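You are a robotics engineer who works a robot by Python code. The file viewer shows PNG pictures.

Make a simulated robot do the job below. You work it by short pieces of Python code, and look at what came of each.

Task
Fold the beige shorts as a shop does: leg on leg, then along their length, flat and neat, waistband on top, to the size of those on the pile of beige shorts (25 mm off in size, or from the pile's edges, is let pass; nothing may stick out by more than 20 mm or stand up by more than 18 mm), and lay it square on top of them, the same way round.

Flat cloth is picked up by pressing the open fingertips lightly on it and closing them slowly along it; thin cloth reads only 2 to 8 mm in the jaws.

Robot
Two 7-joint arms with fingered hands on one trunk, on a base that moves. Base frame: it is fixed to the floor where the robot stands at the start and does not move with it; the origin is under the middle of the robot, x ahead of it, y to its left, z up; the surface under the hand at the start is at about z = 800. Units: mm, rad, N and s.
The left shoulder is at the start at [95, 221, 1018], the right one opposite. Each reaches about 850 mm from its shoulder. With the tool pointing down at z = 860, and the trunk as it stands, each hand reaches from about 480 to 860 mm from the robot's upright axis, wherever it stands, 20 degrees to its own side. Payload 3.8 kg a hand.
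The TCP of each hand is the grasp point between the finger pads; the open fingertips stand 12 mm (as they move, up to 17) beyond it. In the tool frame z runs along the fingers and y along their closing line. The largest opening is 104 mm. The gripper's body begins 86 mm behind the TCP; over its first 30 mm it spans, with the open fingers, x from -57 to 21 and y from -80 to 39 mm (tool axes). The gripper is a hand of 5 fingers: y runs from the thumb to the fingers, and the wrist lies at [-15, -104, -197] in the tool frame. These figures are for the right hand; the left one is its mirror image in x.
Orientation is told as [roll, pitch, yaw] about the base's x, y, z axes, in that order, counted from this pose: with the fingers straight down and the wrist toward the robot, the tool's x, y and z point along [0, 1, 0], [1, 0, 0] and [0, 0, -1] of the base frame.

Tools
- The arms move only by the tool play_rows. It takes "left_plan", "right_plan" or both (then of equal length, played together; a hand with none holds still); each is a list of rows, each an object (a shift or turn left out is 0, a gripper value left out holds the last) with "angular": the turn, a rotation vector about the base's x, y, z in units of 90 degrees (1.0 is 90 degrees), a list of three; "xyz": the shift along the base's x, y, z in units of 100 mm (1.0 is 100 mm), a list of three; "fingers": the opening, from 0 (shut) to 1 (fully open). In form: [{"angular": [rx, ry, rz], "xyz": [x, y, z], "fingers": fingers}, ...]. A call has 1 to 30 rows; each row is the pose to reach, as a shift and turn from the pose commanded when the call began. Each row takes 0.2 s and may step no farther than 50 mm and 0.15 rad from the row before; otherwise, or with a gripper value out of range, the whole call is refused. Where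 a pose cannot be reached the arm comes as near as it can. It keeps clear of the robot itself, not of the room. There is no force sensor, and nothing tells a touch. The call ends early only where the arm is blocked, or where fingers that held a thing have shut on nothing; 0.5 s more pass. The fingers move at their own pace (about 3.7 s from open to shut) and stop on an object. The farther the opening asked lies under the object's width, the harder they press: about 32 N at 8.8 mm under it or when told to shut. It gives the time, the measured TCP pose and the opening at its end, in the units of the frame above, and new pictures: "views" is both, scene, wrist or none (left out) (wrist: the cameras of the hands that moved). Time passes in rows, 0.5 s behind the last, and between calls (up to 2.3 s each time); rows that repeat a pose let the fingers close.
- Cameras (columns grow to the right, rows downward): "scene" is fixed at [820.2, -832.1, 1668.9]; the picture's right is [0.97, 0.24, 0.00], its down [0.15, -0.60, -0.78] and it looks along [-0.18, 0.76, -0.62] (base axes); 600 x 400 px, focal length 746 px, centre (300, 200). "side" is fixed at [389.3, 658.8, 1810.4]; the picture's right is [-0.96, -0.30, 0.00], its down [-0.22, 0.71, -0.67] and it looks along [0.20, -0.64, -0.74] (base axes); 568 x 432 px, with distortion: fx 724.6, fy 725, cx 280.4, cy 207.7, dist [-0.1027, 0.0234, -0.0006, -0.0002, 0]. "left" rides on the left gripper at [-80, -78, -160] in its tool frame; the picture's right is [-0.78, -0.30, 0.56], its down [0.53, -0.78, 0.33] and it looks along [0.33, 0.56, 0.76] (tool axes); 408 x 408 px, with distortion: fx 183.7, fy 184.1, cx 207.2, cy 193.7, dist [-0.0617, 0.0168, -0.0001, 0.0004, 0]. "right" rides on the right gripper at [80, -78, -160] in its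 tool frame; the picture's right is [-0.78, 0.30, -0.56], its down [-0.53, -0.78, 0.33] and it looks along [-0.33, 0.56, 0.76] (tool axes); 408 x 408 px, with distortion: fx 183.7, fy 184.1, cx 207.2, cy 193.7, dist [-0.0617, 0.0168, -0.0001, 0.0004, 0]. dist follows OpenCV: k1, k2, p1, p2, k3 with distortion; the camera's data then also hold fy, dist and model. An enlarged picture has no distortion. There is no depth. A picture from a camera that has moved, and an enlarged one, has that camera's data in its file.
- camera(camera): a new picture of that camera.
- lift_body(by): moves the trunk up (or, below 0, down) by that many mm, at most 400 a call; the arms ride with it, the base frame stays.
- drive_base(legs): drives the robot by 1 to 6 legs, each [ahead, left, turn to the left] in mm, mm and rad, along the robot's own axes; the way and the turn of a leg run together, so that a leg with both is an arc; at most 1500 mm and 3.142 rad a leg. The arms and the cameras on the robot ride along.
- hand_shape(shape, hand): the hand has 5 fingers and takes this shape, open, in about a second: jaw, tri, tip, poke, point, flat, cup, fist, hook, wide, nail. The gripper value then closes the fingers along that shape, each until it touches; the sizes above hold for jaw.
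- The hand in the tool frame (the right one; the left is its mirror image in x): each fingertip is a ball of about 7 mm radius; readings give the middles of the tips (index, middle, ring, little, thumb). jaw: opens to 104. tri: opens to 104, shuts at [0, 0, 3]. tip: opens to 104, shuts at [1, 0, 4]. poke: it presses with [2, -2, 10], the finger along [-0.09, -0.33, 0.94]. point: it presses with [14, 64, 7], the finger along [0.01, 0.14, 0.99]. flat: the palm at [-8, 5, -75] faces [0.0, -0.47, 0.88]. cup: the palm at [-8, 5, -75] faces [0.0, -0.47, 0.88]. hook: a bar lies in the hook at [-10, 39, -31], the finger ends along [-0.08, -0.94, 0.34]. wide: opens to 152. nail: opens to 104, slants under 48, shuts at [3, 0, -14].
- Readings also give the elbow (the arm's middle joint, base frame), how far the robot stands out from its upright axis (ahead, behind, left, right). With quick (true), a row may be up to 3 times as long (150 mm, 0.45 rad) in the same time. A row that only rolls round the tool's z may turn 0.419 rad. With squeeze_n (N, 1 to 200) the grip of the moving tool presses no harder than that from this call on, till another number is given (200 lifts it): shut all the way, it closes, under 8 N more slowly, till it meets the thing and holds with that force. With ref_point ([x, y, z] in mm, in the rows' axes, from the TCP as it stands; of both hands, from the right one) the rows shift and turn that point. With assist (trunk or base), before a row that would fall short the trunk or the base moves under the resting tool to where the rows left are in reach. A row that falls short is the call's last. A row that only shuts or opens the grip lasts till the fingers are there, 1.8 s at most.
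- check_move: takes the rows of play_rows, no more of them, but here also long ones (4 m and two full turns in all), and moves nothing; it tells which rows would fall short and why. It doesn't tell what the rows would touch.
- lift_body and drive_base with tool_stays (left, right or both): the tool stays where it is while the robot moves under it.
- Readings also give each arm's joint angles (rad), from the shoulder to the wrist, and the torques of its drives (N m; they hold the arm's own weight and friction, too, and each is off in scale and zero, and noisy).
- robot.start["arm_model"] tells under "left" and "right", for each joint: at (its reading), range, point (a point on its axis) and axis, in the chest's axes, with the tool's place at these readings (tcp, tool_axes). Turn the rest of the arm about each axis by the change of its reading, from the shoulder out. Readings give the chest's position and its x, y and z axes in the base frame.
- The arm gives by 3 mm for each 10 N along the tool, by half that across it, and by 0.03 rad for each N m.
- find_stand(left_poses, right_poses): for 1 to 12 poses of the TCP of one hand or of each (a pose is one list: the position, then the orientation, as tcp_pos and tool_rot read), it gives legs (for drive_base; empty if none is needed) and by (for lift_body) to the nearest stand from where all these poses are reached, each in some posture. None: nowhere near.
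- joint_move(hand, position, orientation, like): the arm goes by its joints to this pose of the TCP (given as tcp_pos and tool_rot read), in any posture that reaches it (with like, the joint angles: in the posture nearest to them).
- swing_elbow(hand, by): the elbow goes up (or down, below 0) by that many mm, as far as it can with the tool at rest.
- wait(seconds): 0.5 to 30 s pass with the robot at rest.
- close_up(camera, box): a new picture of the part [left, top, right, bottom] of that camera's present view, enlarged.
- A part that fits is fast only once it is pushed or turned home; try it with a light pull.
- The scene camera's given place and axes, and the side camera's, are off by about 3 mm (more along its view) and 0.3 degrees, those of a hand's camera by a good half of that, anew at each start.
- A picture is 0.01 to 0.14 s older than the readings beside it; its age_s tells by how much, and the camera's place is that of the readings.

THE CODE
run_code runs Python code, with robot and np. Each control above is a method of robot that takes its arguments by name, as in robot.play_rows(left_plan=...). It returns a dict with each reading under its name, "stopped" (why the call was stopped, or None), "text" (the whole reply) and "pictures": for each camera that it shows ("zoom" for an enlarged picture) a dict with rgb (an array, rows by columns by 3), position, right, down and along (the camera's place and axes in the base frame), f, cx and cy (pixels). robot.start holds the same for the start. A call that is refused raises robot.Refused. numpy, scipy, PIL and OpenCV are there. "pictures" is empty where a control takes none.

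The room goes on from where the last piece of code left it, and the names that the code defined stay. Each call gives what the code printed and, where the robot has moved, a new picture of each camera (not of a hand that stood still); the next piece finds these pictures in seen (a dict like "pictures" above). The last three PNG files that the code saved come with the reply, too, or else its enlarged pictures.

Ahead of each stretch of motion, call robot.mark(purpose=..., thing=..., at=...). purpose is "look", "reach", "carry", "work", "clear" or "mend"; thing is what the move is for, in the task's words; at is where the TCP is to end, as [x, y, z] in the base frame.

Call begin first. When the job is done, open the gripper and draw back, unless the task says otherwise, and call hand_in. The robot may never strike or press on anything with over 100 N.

Request:
begin()

```text
The code runs in /workdir/runs/start0.
time: 0.0
left_tcp_pos: [448.8, 203.2, 1052.2]
left_tool_rot: [0.0, 0.004, 0.01]
left_gripper_width: 103.7
left_shape: jaw
left_fingertips: [[-5.6, 58.0, 3.8], [11.0, 58.9, 3.1], [27.6, 60.3, -0.4], [42.5, 57.2, -19.6], [0.7, -58.5, 2.3]]
left_joint angles: [2.419, 1.164, -1.347, 2.18, 1.611, -1.707, 1.023]
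left_joint torques: [8.68, -4.12, 4.99, -3.66, -0.65, 0.36, 0.08]
left_elbow: [214.0, 478.1, 1097.0]
right_tcp_pos: [423.9, -191.9, 1104.7]
right_tool_rot: [0.002, -0.003, -0.007]
right_gripper_width: 103.7
right_shape: jaw
right_fingertips: [[6.1, 57.6, 2.0], [-11.1, 58.9, 4.4], [-28.2, 58.8, -0.3], [-42.3, 56.6, -19.1], [0.2, -59.4, 2.1]]
right_joint angles: [0.33, 2.199, 0.794, 2.1, 2.033, -1.381, 0.909]
right_joint torques: [5.9, 5.07, 4.37, -5.96, -0.49, 0.49, 0.03]
right_elbow: [111.8, -445.0, 1207.9]
trunk travel left (down, up): [-114.0, 343.0]
robot x, y, heading: [0.1, 0.8, 0.0]
stands out: [520.0, 320.0, 550.0, 520.0]
chest position: [57.6, -0.0, 1029.9]
chest axes: [[0.9535, 0.0, -0.3013], [0.0, 1.0, 0.0], [0.3013, 0.0, 0.9535]]
at 0 s; pictures: scene, right, left, side
```

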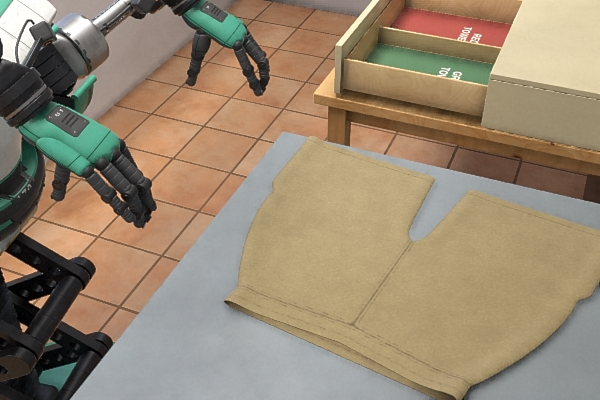

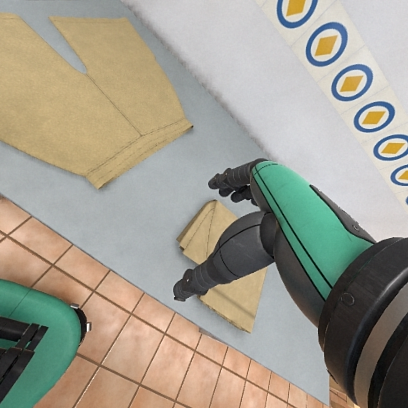

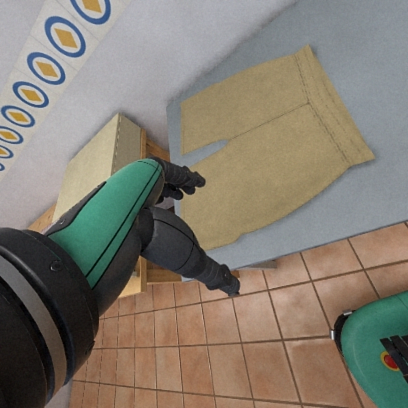

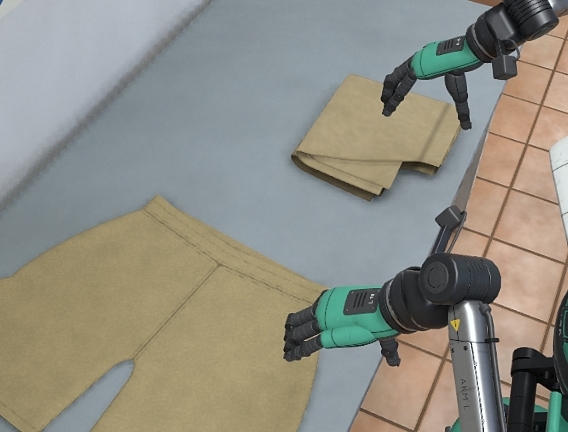

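```python
import numpy as np, cv2, json
from PIL import Image
print(robot.start.keys())
for k,v in robot.start['pictures'].items():
    print(k, {a:(b if a!='rgb' else b.shape) for a,b in v.items()})
print(robot.start['arm_model'])
z=robot.close_up(camera='side', box=[270,50,490,220])
print(z['text'])
print({a:(b if a!='rgb' else b.shape) for a,b in z['pictures']['zoom'].items()})
```

```text
dict_keys(['stopped', 'text', 'time', 'left_tcp_pos', 'left_tool_rot', 'left_gripper_width', 'left_shape', 'left_fingertips', 'left_joint angles', 'left_joint torques', 'left_elbow', 'right_tcp_pos', 'right_tool_rot', 'right_gripper_width', 'right_shape', 'right_fingertips', 'right_joint angles', 'right_joint torques', 'right_elbow', 'trunk travel left (down, up)', 'robot x, y, heading', 'stands out', 'chest position', 'chest axes', 'pictures', 'arm_model'])
scene {'position': array([ 820.2, -832.1, 1668.9]), 'right': array([0.9719, 0.2353, 0.    ]), 'down': array([ 0.1461, -0.6033, -0.784 ]), 'along': array([-0.1845,  0.762 , -0.6207]), 'f': 746.4, 'cx': 300.0, 'cy': 200.0, 'age_s': 0.029, 'rgb': (400, 600, 3)}
right {'position': array([ 346.5, -111.8, 1264.5]), 'right': array([ 0.2885, -0.7794,  0.5562]), 'down': array([-0.7784, -0.5291, -0.3379]), 'along': array([ 0.5575, -0.3355, -0.7593]), 'f': 183.7, 'cx': 207.2, 'cy': 193.7, 'fy': 184.1, 'dist': array([-0.0617,  0.0168, -0.0001,  0.0004,  0.    ]), 'model': 'radial', 'age_s': 0.051, 'rgb': (408, 408, 3)}
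left {'position': array([ 372.5,  121.7, 1212.1]), 'right': array([-0.2883, -0.7786, -0.5573]), 'down': array([-0.7835,  0.5265, -0.3301]), 'along': array([ 0.5505,  0.3415, -0.7618]), 'f': 183.7, 'cx': 207.2, 'cy': 193.7, 'fy': 184.1, 'dist': array([-0.0617,  0.0168, -0.0001,  0.0004,  0.    ]), 'model': 'radial', 'age_s': 0.022, 'rgb': (408, 408, 3)}
side {'position': array([ 389.3,  658.8, 1810.4]), 'right': array([-0.9551, -0.2964,  0.    ]), 'down': array([-0.2207,  0.7112, -0.6674]), 'along': array([ 0.1979, -0.6374, -0.7447]), 'f': 724.6, 'cx': 280.4, 'cy': 207.7, 'fy': 725.0, 'dist': array([-0.1027,  0.0234, -0.0006, -0.0002,  0.    ]), 'model': 'radial', 'age_s': 0.032, 'rgb': (432, 568, 3)}
{'left': {'at': [2.41815, 1.16344, -1.3467, 2.18061, 1.61076, -1.70693, 1.02346], 'range': [[-1.15192, 2.96706], [-0.40143, 2.56563], [-2.56563, 2.56563], [0.03491, 2.51327], [-2.86234, 2.86234], [-2.00713, 2.00713], [-3.00197, 3.00197]], 'point': [[39.7, 152.1, 0.2], [39.7, 221.1, 0.2], [62.6, 301.5, 26.2], [128.8, 477.8, 111.1], [163.3, 405.1, 184.7], [207.6, 217.2, 296.4], [252.3, 217.5, 264.3]], 'axis': [[0.0, -1.0, 0.0], [-0.7497, 0.0, 0.6618], [-0.2622, -0.9182, -0.297], [0.866, -0.088, -0.4922], [-0.1989, 0.8426, -0.5006], [-0.4931, -0.5274, -0.6919], [-0.8121, -0.0061, 0.5834]], 'slides': [False, False, False, False, False, False, False], 'tcp': [366.1, 203.2, 139.2], 'tool_axes': [[-0.0097, 0.9999, -0.0032], [0.9547, 0.0102, 0.2975], [0.2975, -0.0001, -0.9547]]}, 'right': {'at': [0.32934, 2.19964, 0.79465, 2.10033, 2.03418, -1.38125, 0.91001], 'range': [[-1.15192, 2.96706], [-0.40143, 2.56563], [-2.56563, 2.56563], [0.03491, 2.51327], [-2.86234, 2.86234], [-2.00713, 2.00713], [-3.00197, 3.00197]], 'point': [[39.7, -152.1, 0.2], [39.7, -221.1, 0.2], [23.0, -292.0, 48.9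], [-1.8, -444.9, 185.6], [53.6, -378.3, 251.8], [166.7, -206.4, 337.8], [211.6, -206.6, 306.1]], 'axis': [[0.0, -1.0, 0.0], [-0.9462, 0.0, -0.3237], [-0.1904, -0.8087, 0.5565], [-0.8585, 0.4121, 0.3051], [0.5071, 0.7708, 0.3858], [0.4519, -0.6189, 0.6425], [0.8163, -0.0035, -0.5776]], 'slides': [False, False, False, False, False, False, False], 'tcp': [326.3, -192.0, 181.8], 'tool_axes': [[0.0066, 1.0, 0.0033], [0.9525, -0.0072, 0.3044], [0.3044, 0.0011, -0.9525]]}}
2.52 times; it has an f, cx and cy of its own
{'position': array([ 389.3,  658.8, 1810.4]), 'right': array([-0.9551, -0.2964,  0.    ]), 'down': array([-0.2207,  0.7112, -0.6674]), 'along': array([ 0.1979, -0.6374, -0.7447]), 'f': 1827.3, 'cx': 29.2, 'cy': 402.5, 'age_s': 0.032, 'rgb': (434, 568, 3)}
at 0 s; pictures: 002_zoom.png
```

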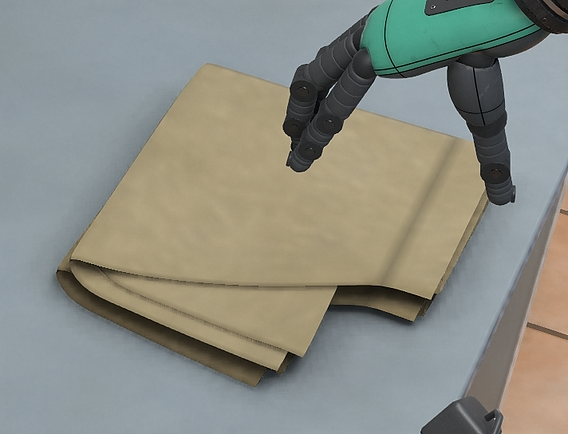

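```python
def proj(cam, P):
    P=np.asarray(P,float); d=P-cam['position']
    x=d@cam['right']; y=d@cam['down']; z=d@cam['along']
    x=x/z; y=y/z
    if 'dist' in cam and cam['dist'] is not None:
        k1,k2,p1,p2,k3=cam['dist']; r2=x*x+y*y
        rad=1+k1*r2+k2*r2*r2+k3*r2**3
        x,y=x*rad+2*p1*x*y+p2*(r2+2*x*x), y*rad+p1*(r2+2*y*y)+2*p2*x*y
    u=cam['f']*x+cam['cx']; v=cam.get('fy',cam['f'])*y+cam['cy']
    u=np.where(z>0,u,-1e4)
    return np.stack([u,v],-1)
def ray(cam,uv):
    x=(uv[0]-cam['cx'])/cam['f']; y=(uv[1]-cam['cy'])/cam.get('fy',cam['f'])
    if 'dist' in cam and cam['dist'] is not None:
        p=cv2.undistortPointsIter(np.array([[[x,y]]],float),np.eye(3),np.array(cam['dist']),None,None,(3,50,1e-9))[0,0]; x,y=p
    d=cam['along']+x*cam['right']+y*cam['down']
    return cam['position'], d/np.linalg.norm(d)
def onz(cam,uv,z=800):
    o,d=ray(cam,uv); return o+d*(z-o[2])/d[2]
def tri(*pairs):
    A=np.zeros((3,3));b=np.zeros(3);R=[]
    for cam,uv in pairs:
        o,d=ray(cam,uv);M=np.eye(3)-np.outer(d,d);A+=M;b+=M@o;R.append((o,M))
    p=np.linalg.solve(A,b)
    return p,[float(np.linalg.norm(M@(p-o))) for o,M in R]
def topview(cam,xr=(350,1150),yr=(-650,550),z=800,s=1.0,grid=100):
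    # image: up=+x, left=+y
    xs=np.arange(xr[1],xr[0],-1/s); ys=np.arange(yr[1],yr[0],-1/s)
    X,Y=np.meshgrid(xs,ys,indexing='ij')
    uv=proj(cam,np.stack([X,Y,np.full_like(X,z)],-1)).astype(np.float32)
    im=cv2.remap(np.ascontiguousarray(cam['rgb']),uv[...,0],uv[...,1],cv2.INTER_CUBIC)
    if grid:
        ov=im.copy()
        for x in range(int(np.ceil(xr[0]/grid))*grid,xr[1],grid):
            r=int((xr[1]-x)*s); cv2.line(ov,(0,r),(im.shape[1],r),(255,0,0),1); cv2.putText(im,str(x),(2,r-2),0,0.4,(255,0,0),1);cv2.putText(ov,str(x),(2,r-2),0,0.4,(255,0,0),1)
        for y in range(int(np.ceil(yr[0]/grid))*grid,yr[1],grid):
            c=int((yr[1]-y)*s); cv2.line(ov,(c,0),(c,im.shape[0]),(0,0,255),1); cv2.putText(im,str(y),(c+2,12),0,0.4,(0,0,255),1);cv2.putText(ov,str(y),(c+2,12),0,0.4,(0,0,255),1)
        im=cv2.addWeighted(im,0.7,ov,0.3,0)
    return im
def save(im,n): Image.fromarray(im).save(n)
S0=robot.start['pictures']
save(topview(S0['scene']),'t_scene.png'); save(topview(S0['side']),'t_side.png'); save(topview(S0['right']),'t_right.png')
```

```text
at 0 s; pictures: t_scene.png, t_side.png, t_right.png
```

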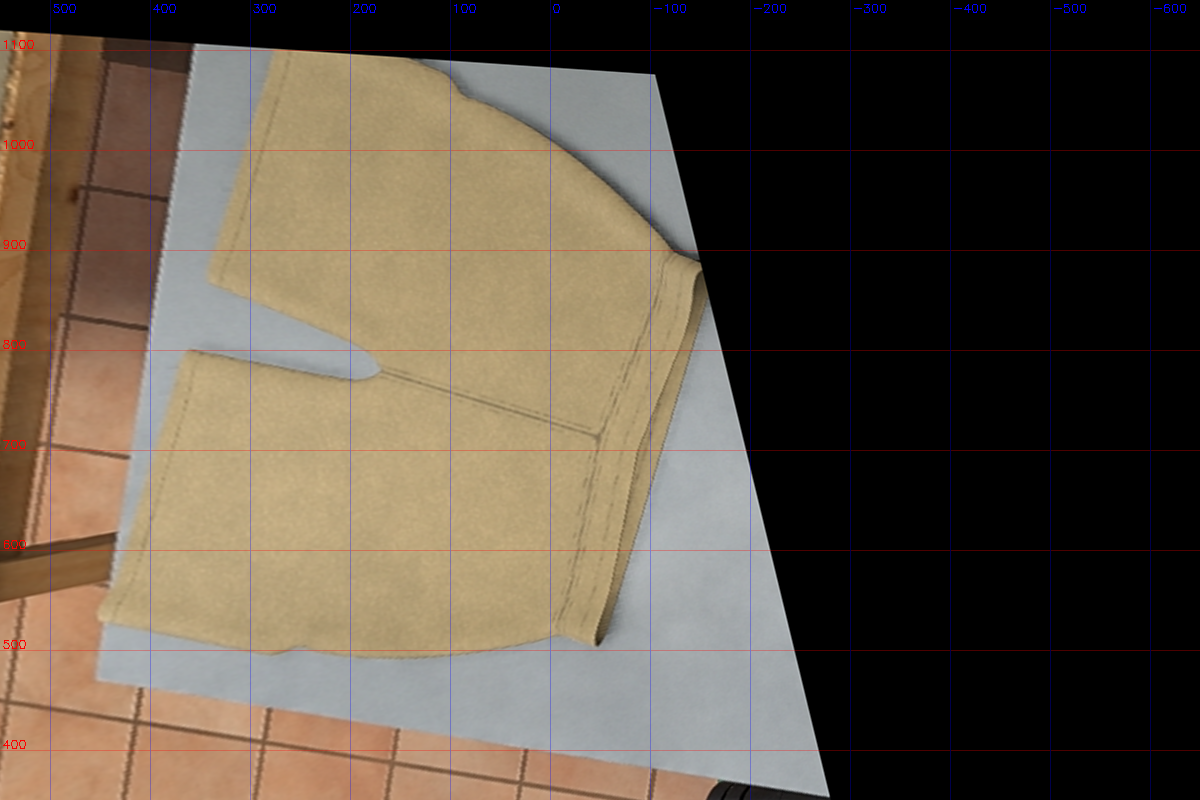

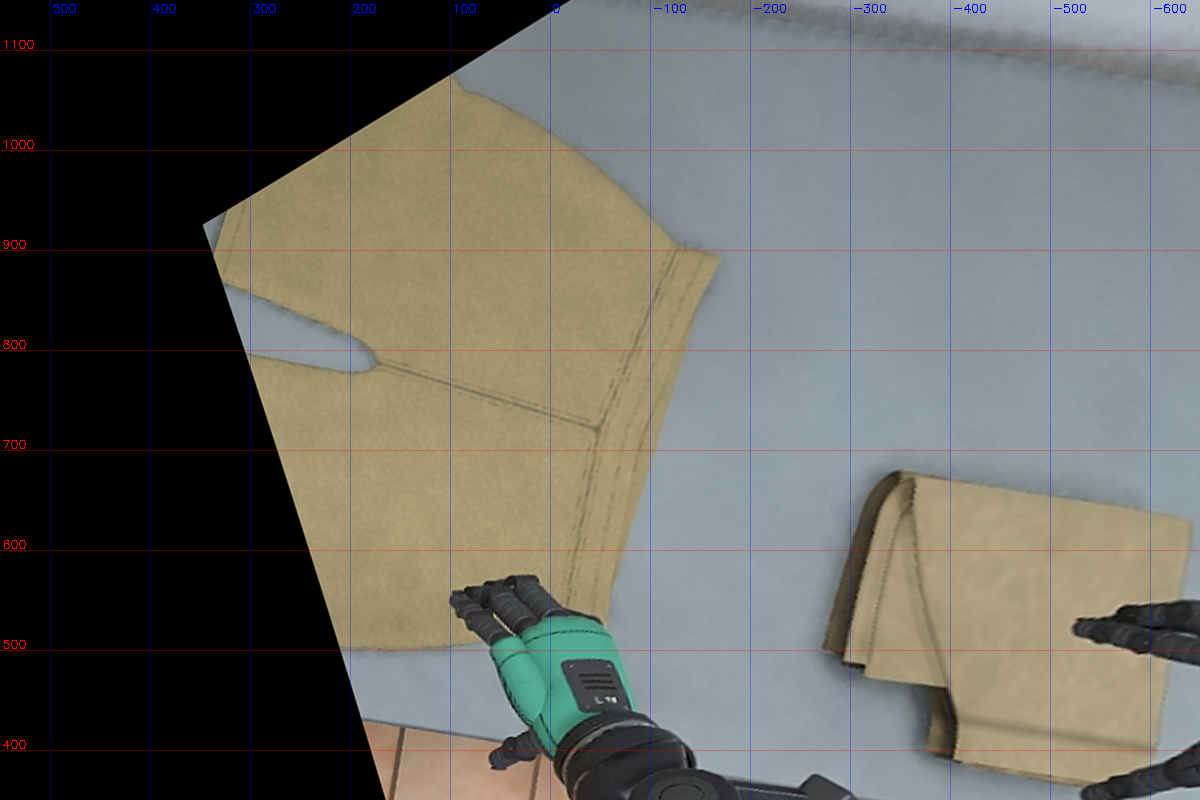

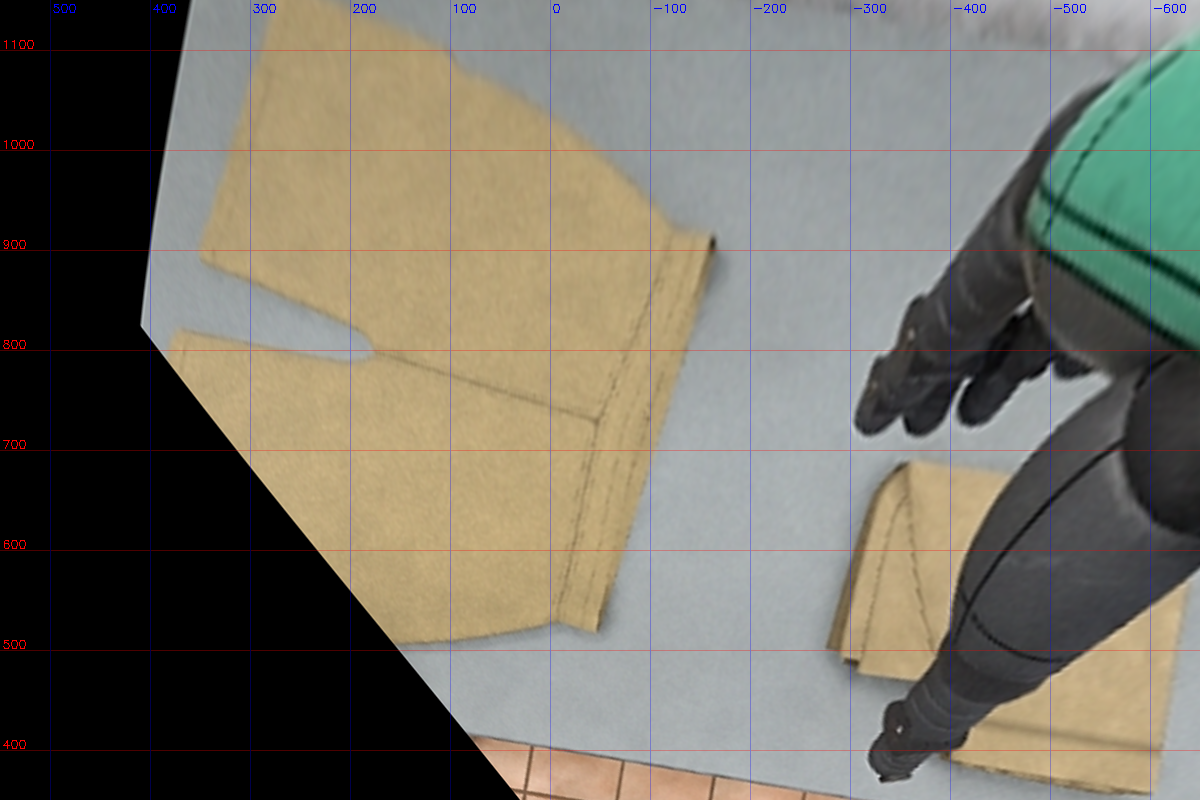

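```python
def zoom(c,box):
    return robot.close_up(camera=c, box=box)['pictures']['zoom']
Zp1=zoom('side',[283,130,403,220]); save(cv2.resize(Zp1['rgb'],None,fx=2,fy=2,interpolation=cv2.INTER_CUBIC),'a.png')
Zp2=zoom('side',[370,100,480,190]); save(cv2.resize(Zp2['rgb'],None,fx=2,fy=2,interpolation=cv2.INTER_CUBIC),'b.png')
Zp3=zoom('right',[150,190,300,340]); save(cv2.resize(Zp3['rgb'],None,fx=2,fy=2,interpolation=cv2.INTER_CUBIC),'c.png')
```

```text
at 0 s; pictures: a.png, b.png, c.png
```

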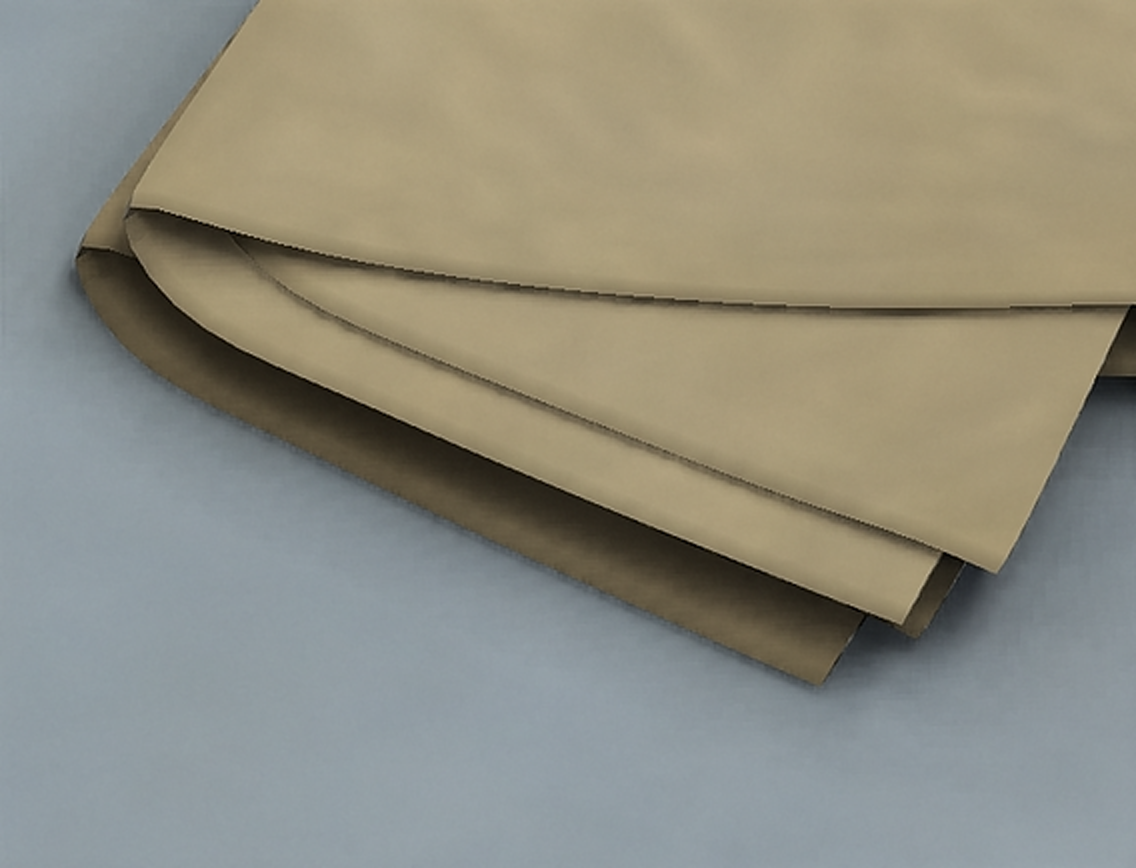

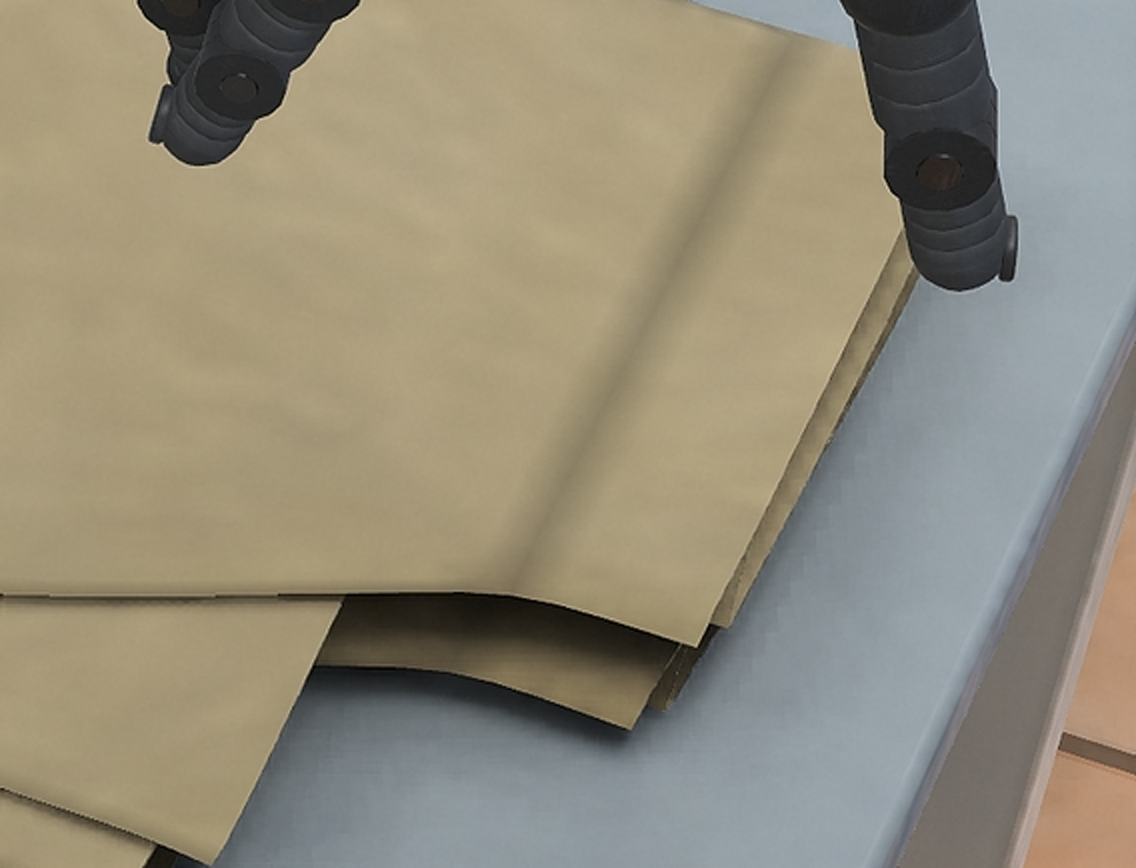

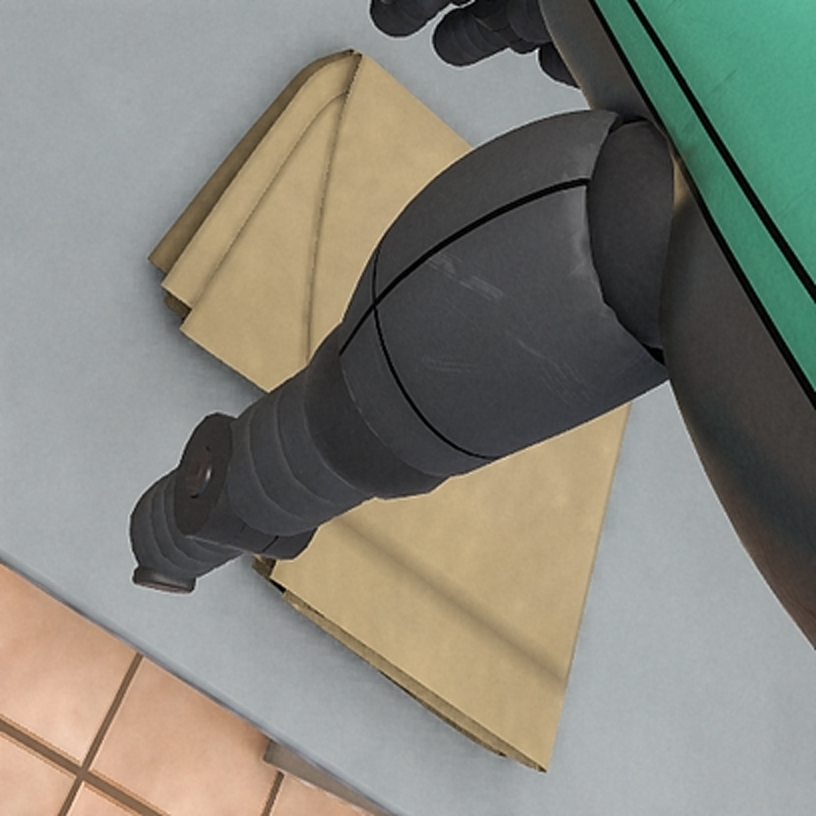

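```python
Zs1=zoom('scene',[210,250,490,400]); save(cv2.resize(Zs1['rgb'],None,fx=2,fy=2,interpolation=cv2.INTER_CUBIC),'a.png')
Zs2=zoom('scene',[250,110,500,276]); save(cv2.resize(Zs2['rgb'],None,fx=2,fy=2,interpolation=cv2.INTER_CUBIC),'b.png')
Zs3=zoom('side',[60,180,340,400]); save(cv2.resize(Zs3['rgb'],None,fx=2,fy=2,interpolation=cv2.INTER_CUBIC),'c.png')
for z in (Zs1,Zs2,Zs3): print(z['rgb'].shape,z['f'],z['cx'],z['cy'])
```

```text
(400, 600, 3) 1599.5 192.9 -28.6
(400, 600, 3) 1791.4 120.0 216.8
(434, 568, 3) 1407.1 443.1 54.1
at 0 s; pictures: a.png, b.png, c.png
```

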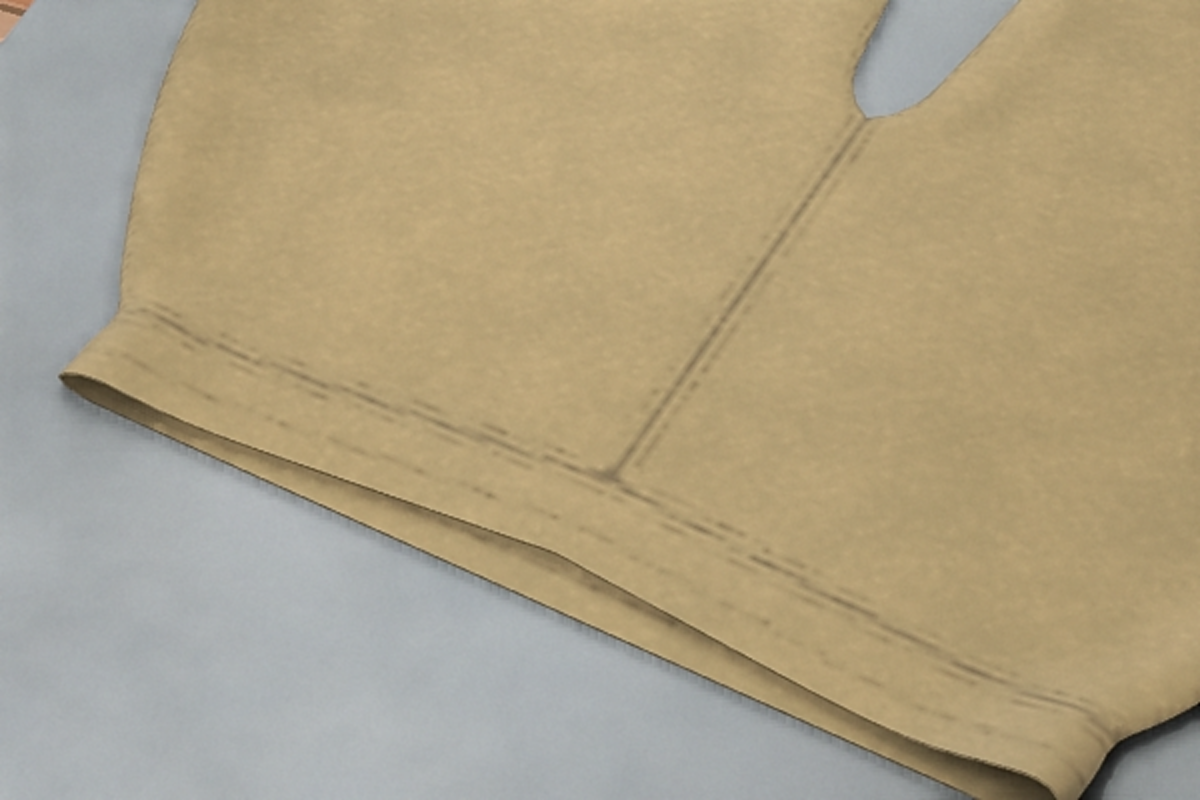

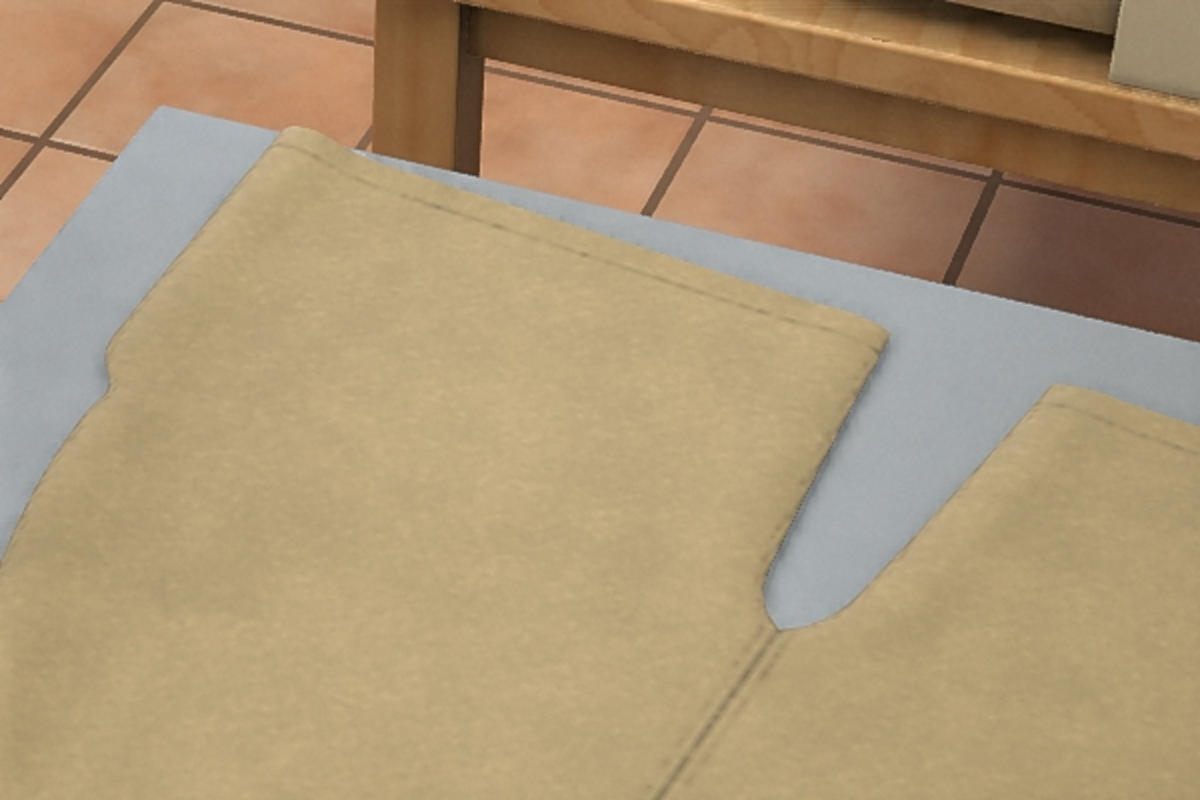

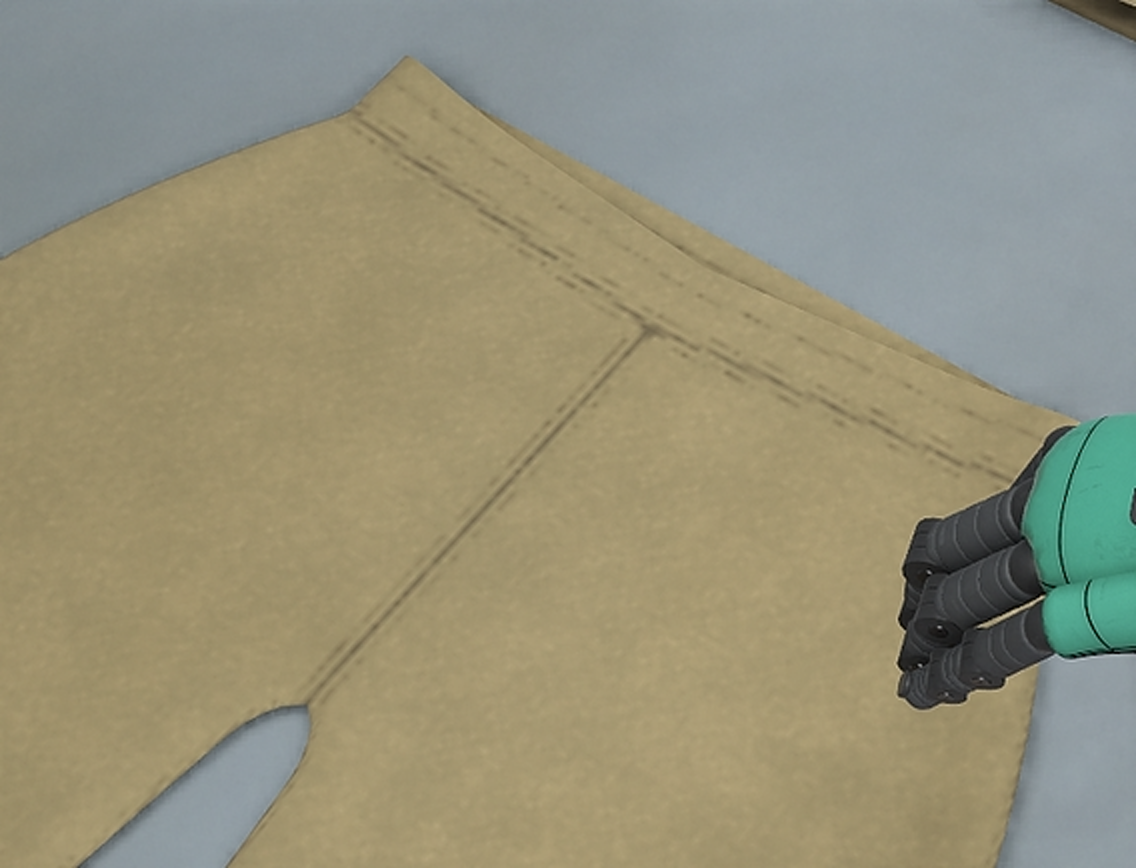

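```python
h=lambda u,v:(u/2,v/2)
np.set_printoptions(precision=1,suppress=True)
print('T',tri((Zs1,h(615,474)),(Zs3,h(650,329))))
print('crotch',tri((Zs1,h(866,118)),(Zs3,h(307,705))))
print('crotch',tri((Zs2,h(779,629)),(Zs3,h(307,705))))
Zl=zoom('left',[160,30,390,260]); save(cv2.resize(Zl['rgb'],None,fx=2.5,fy=2.5,interpolation=cv2.INTER_CUBIC),'a.png')
Zr=zoom('right',[0,0,210,210]); save(cv2.resize(Zr['rgb'],None,fx=2.5,fy=2.5,interpolation=cv2.INTER_CUBIC),'b.png')
save(topview(S0['left'],xr=(350,1250),yr=(-300,600),z=805),'c.png')
```

```text
T (array([717.4, -46.7, 800.9]), [2.117769951224273, 2.117769951224332])
crotch (array([783. , 172.3, 798.2]), [3.2312288008198533, 3.2312288008197294])
crotch (array([783.2, 172.5, 798.5]), [2.9890536435303363, 2.9890536435307697])
at 0 s; pictures: a.png, b.png, c.png
```

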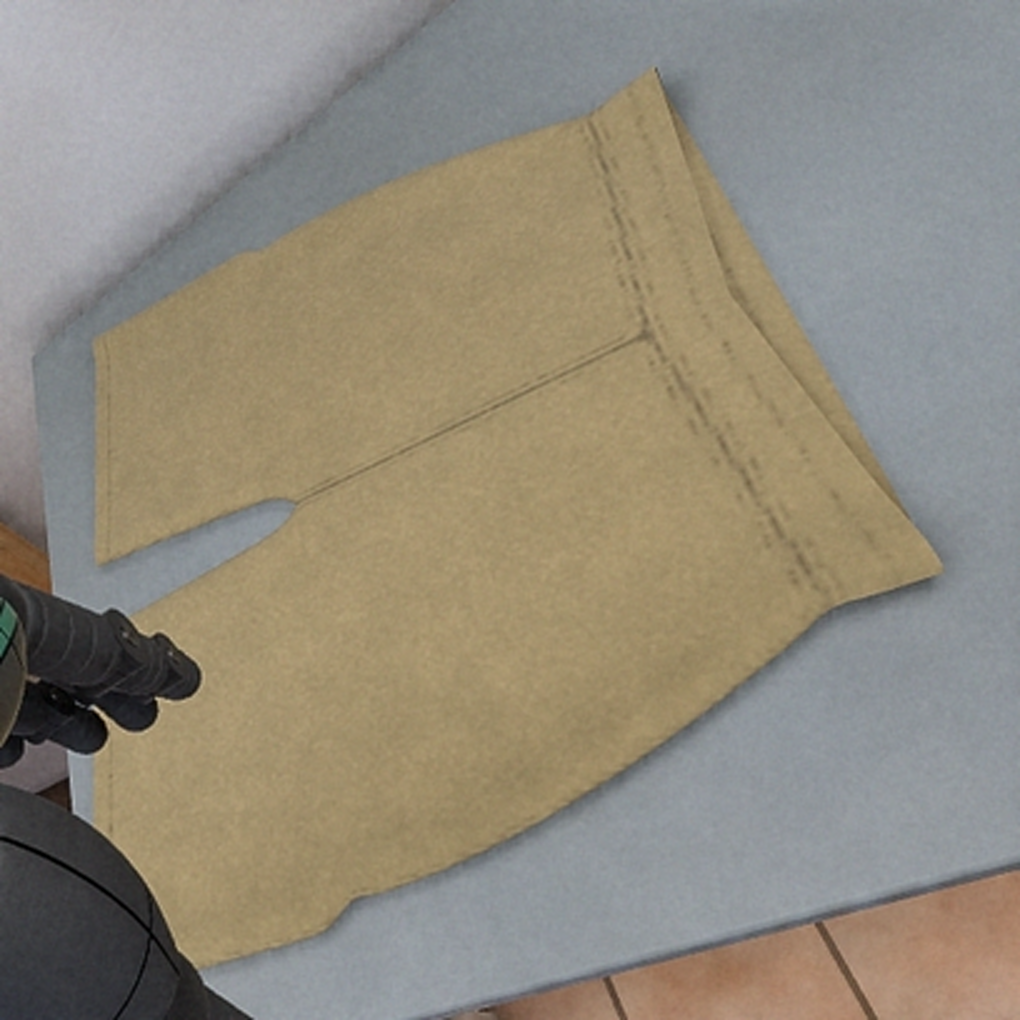

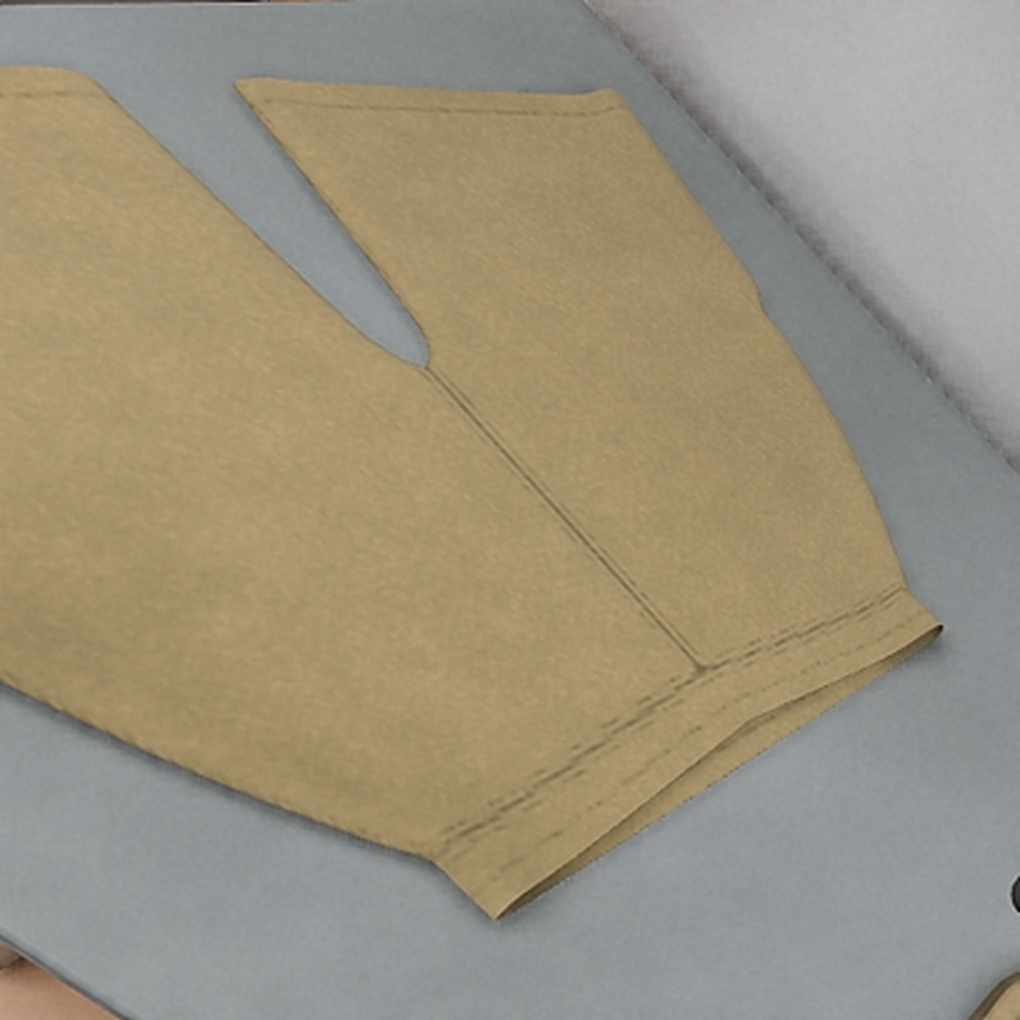

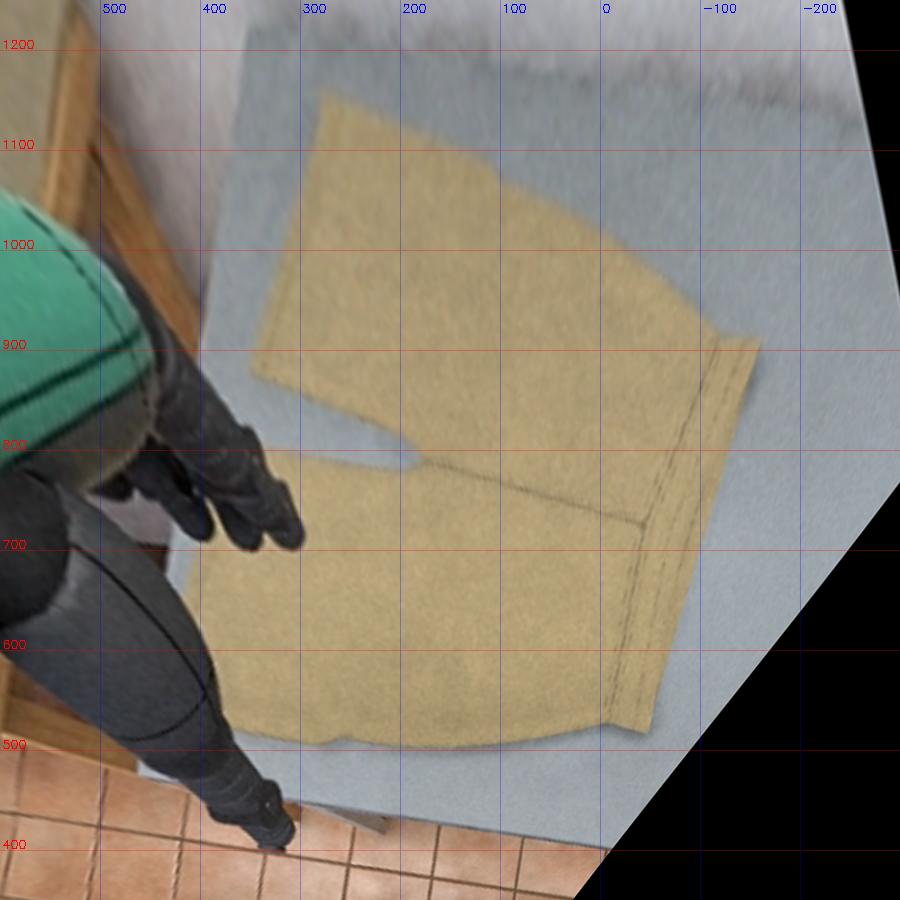

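```python
from scipy.optimize import least_squares
from scipy.spatial.transform import Rotation as Rot
q=lambda u,v:(u/2.5,v/2.5)
obs={
'T':[('scene',Zs1,h(615,474)),('side',Zs3,h(650,329)),('left',Zl,q(645,336)),('right',Zr,q(702,668))],
'crotch':[('scene',Zs2,h(779,629)),('side',Zs3,h(307,705)),('left',Zl,q(298,503)),('right',Zr,q(426,367))],
'wnear':[('scene',Zs1,h(60,377)),('left',Zl,q(942,570)),('right',Zr,q(498,918))],
'wfar':[('side',Zs3,h(408,57)),('left',Zl,q(657,68)),('right',Zr,q(942,627))],
'wnear2':[('scene',Zs1,h(119,313)),('left',Zl,q(833,607)),('right',Zr,q(432,859))],
'wfar2':[('scene',Zs1,h(1117,738)),('side',Zs3,h(353,111)),('left',Zl,q(591,115)),('right',Zr,q(906,588))],
'wmid':[('scene',Zs1,h(556,552)),('left',Zl,q(733,297)),('right',Zr,q(748,722))],
'hemfar_in':[('scene',Zs2,h(1050,387)),('left',Zl,q(98,566)),('right',Zr,q(234,83))],
'hemfar_out':[('left',Zl,q(94,338)),('right',Zr,q(618,91))],
'p_leg_top':[('side',Zp1,h(998,573)),('right',Zp3,h(181,329))],
'p_leg_2':[('side',Zp1,h(905,625)),('right',Zp3,h(161,286))],
'p_leg_bot':[('side',Zp1,h(820,686)),('right',Zp3,h(148,260))],
'p_fold_top':[('side',Zp1,h(131,208)),('right',Zp3,h(361,55))],
'p_w_top':[('side',Zp2,h(697,647)),('right',Zp3,h(272,579))],
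}
names=['scene','side','left','right']
def adj(cam,d):
    c=dict(cam); R=Rot.from_rotvec(d[3:]).as_matrix()
    c['position']=cam['position']+d[:3]
    for k in('right','down','along'): c[k]=R@cam[k]
    return c
P0={k:tri(*[(c,uv) for _,c,uv in v])[0] for k,v in obs.items()}
keys=list(obs)
def res(x):
    D=x[:24].reshape(4,6);P=x[24:].reshape(-1,3);r=[]
    for i,k in enumerate(keys):
        for n,c,uv in obs[k]:
            o,d=ray(adj(c,D[names.index(n)]),uv); e=np.cross(P[i]-o,d); r+=list(e/(0.7 if k in('T','crotch') or k[0]=='p' else 1.3))
    for j in range(4):
        r+=list(D[j,:3]/(3 if j<2 else 3)); r+=list(D[j,3:]/(0.004 if j<2 else 0.005))
    return np.array(r)
sol=least_squares(res,np.r_[np.zeros(24),np.concatenate([P0[k] for k in keys])],x_scale=np.r_[np.tile([1,1,1,.001,.001,.001],4),np.ones(3*len(keys))])
D=sol.x[:24].reshape(4,6);PP=dict(zip(keys,sol.x[24:].reshape(-1,3)))
for j in range(4):print(names[j],D[j,:3],D[j,3:]*1000)
for k in keys: print(k,PP[k],P0[k])
print(sol.cost)
```

```text
scene [0.3 1.3 0.4] [ 2.6 -1.6 -3.9]
side [-0.1  0.1  1.6] [-1.3 -1.5 -0.3]
left [-1.3 -1.6  1. ] [-1.8  1.1 -5.3]
right [ 1.1  0.1 -2.9] [-1.6  4.1  8.7]
T [720.4 -46.4 805.7] [720.5 -46.2 804.3]
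crotch [786.5 172.1 803.4] [785.8 172.4 803.4]
wnear [512.8 -48.9 808.4] [513.2 -49.3 806.2]
wfar [ 886.5 -159.7  816.2] [ 889.4 -159.5  814.7]
wnear2 [523.  -10.4 807.2] [523.3 -10.7 805.3]
wfar2 [ 902.1 -123.6  809.4] [ 902.1 -123.5  808.5]
wmid [706.5 -87.3 805.5] [707.1 -87.9 804.8]
hemfar_in [874.3 344.  803. ] [871.3 340.6 806.8]
hemfar_out [1145.4  264.9  808.9] [1198.9  281.6  784.8]
p_leg_top [ 473.3 -300.5  816.3] [ 474.  -304.9  808.5]
p_leg_2 [ 488.2 -283.1  813.9] [ 489.  -286.9  806.8]
p_leg_bot [ 502.5 -277.7  796.6] [ 503.4 -281.2  789.9]
p_fold_top [ 666.7 -341.9  825.2] [ 668.4 -345.9  820.4]
p_w_top [ 390.6 -394.1  811.9] [ 389.9 -403.6  798.9]
10.279617171824263
at 0 s; pictures: none, as the robot has not moved
```

```python
Za=zoom('scene',[0,100,220,400]); save(cv2.resize(Za['rgb'],None,fx=2,fy=2,interpolation=cv2.INTER_CUBIC),'a.png')
Zb=zoom('side',[340,130,568,432]); save(cv2.resize(Zb['rgb'],None,fx=2,fy=2,interpolation=cv2.INTER_CUBIC),'b.png')
Zc=zoom('right',[0,190,408,408]); save(cv2.resize(Zc['rgb'],None,fx=2.5,fy=2.5,interpolation=cv2.INTER_CUBIC),'c.png')
O=np.array([700.,-104.]); ang=np.radians(73.2); A=np.array([np.cos(ang),np.sin(ang)]); B=np.array([A[1],-A[0]])
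def ab(a,b,z=None):
    p=O+a*A+b*B
    return p if z is None else np.r_[p,z]
def toab(p): return np.array([(np.asarray(p)[:2]-O)@A,(np.asarray(p)[:2]-O)@B])
print(ab(25,180),ab(445,300),ab(25,-180),ab(445,-300))
yaw=ang-np.pi/2
r=robot.find_stand(left_poses=[list(ab(445,300,812))+[0,0,yaw]],right_poses=[list(ab(25,180,812))+[0,0,yaw]]); print(r['text'])
r=robot.find_stand(left_poses=[list(ab(445,300,812))+[0,0,yaw],list(ab(445,0,1100))+[0,-0.4,yaw],list(ab(445,-300,825))+[0,-0.7,yaw]],right_poses=[list(ab(25,180,812))+[0,0,yaw],list(ab(25,0,980))+[0,-0.4,yaw],list(ab(25,-180,825))+[0,-0.7,yaw]]); print(r['text'])
```

```text
[ 879.5 -132.1] [1115.8  235.3] [534.9 -28. ] [541.4 408.7]
legs: [[300.0, 150.0, 0.0], [0.0, 0.0, -0.524]]
by: 0.0
legs: None
by: None
at 0 s; pictures: scene, side, a.png, b.png, c.png
```

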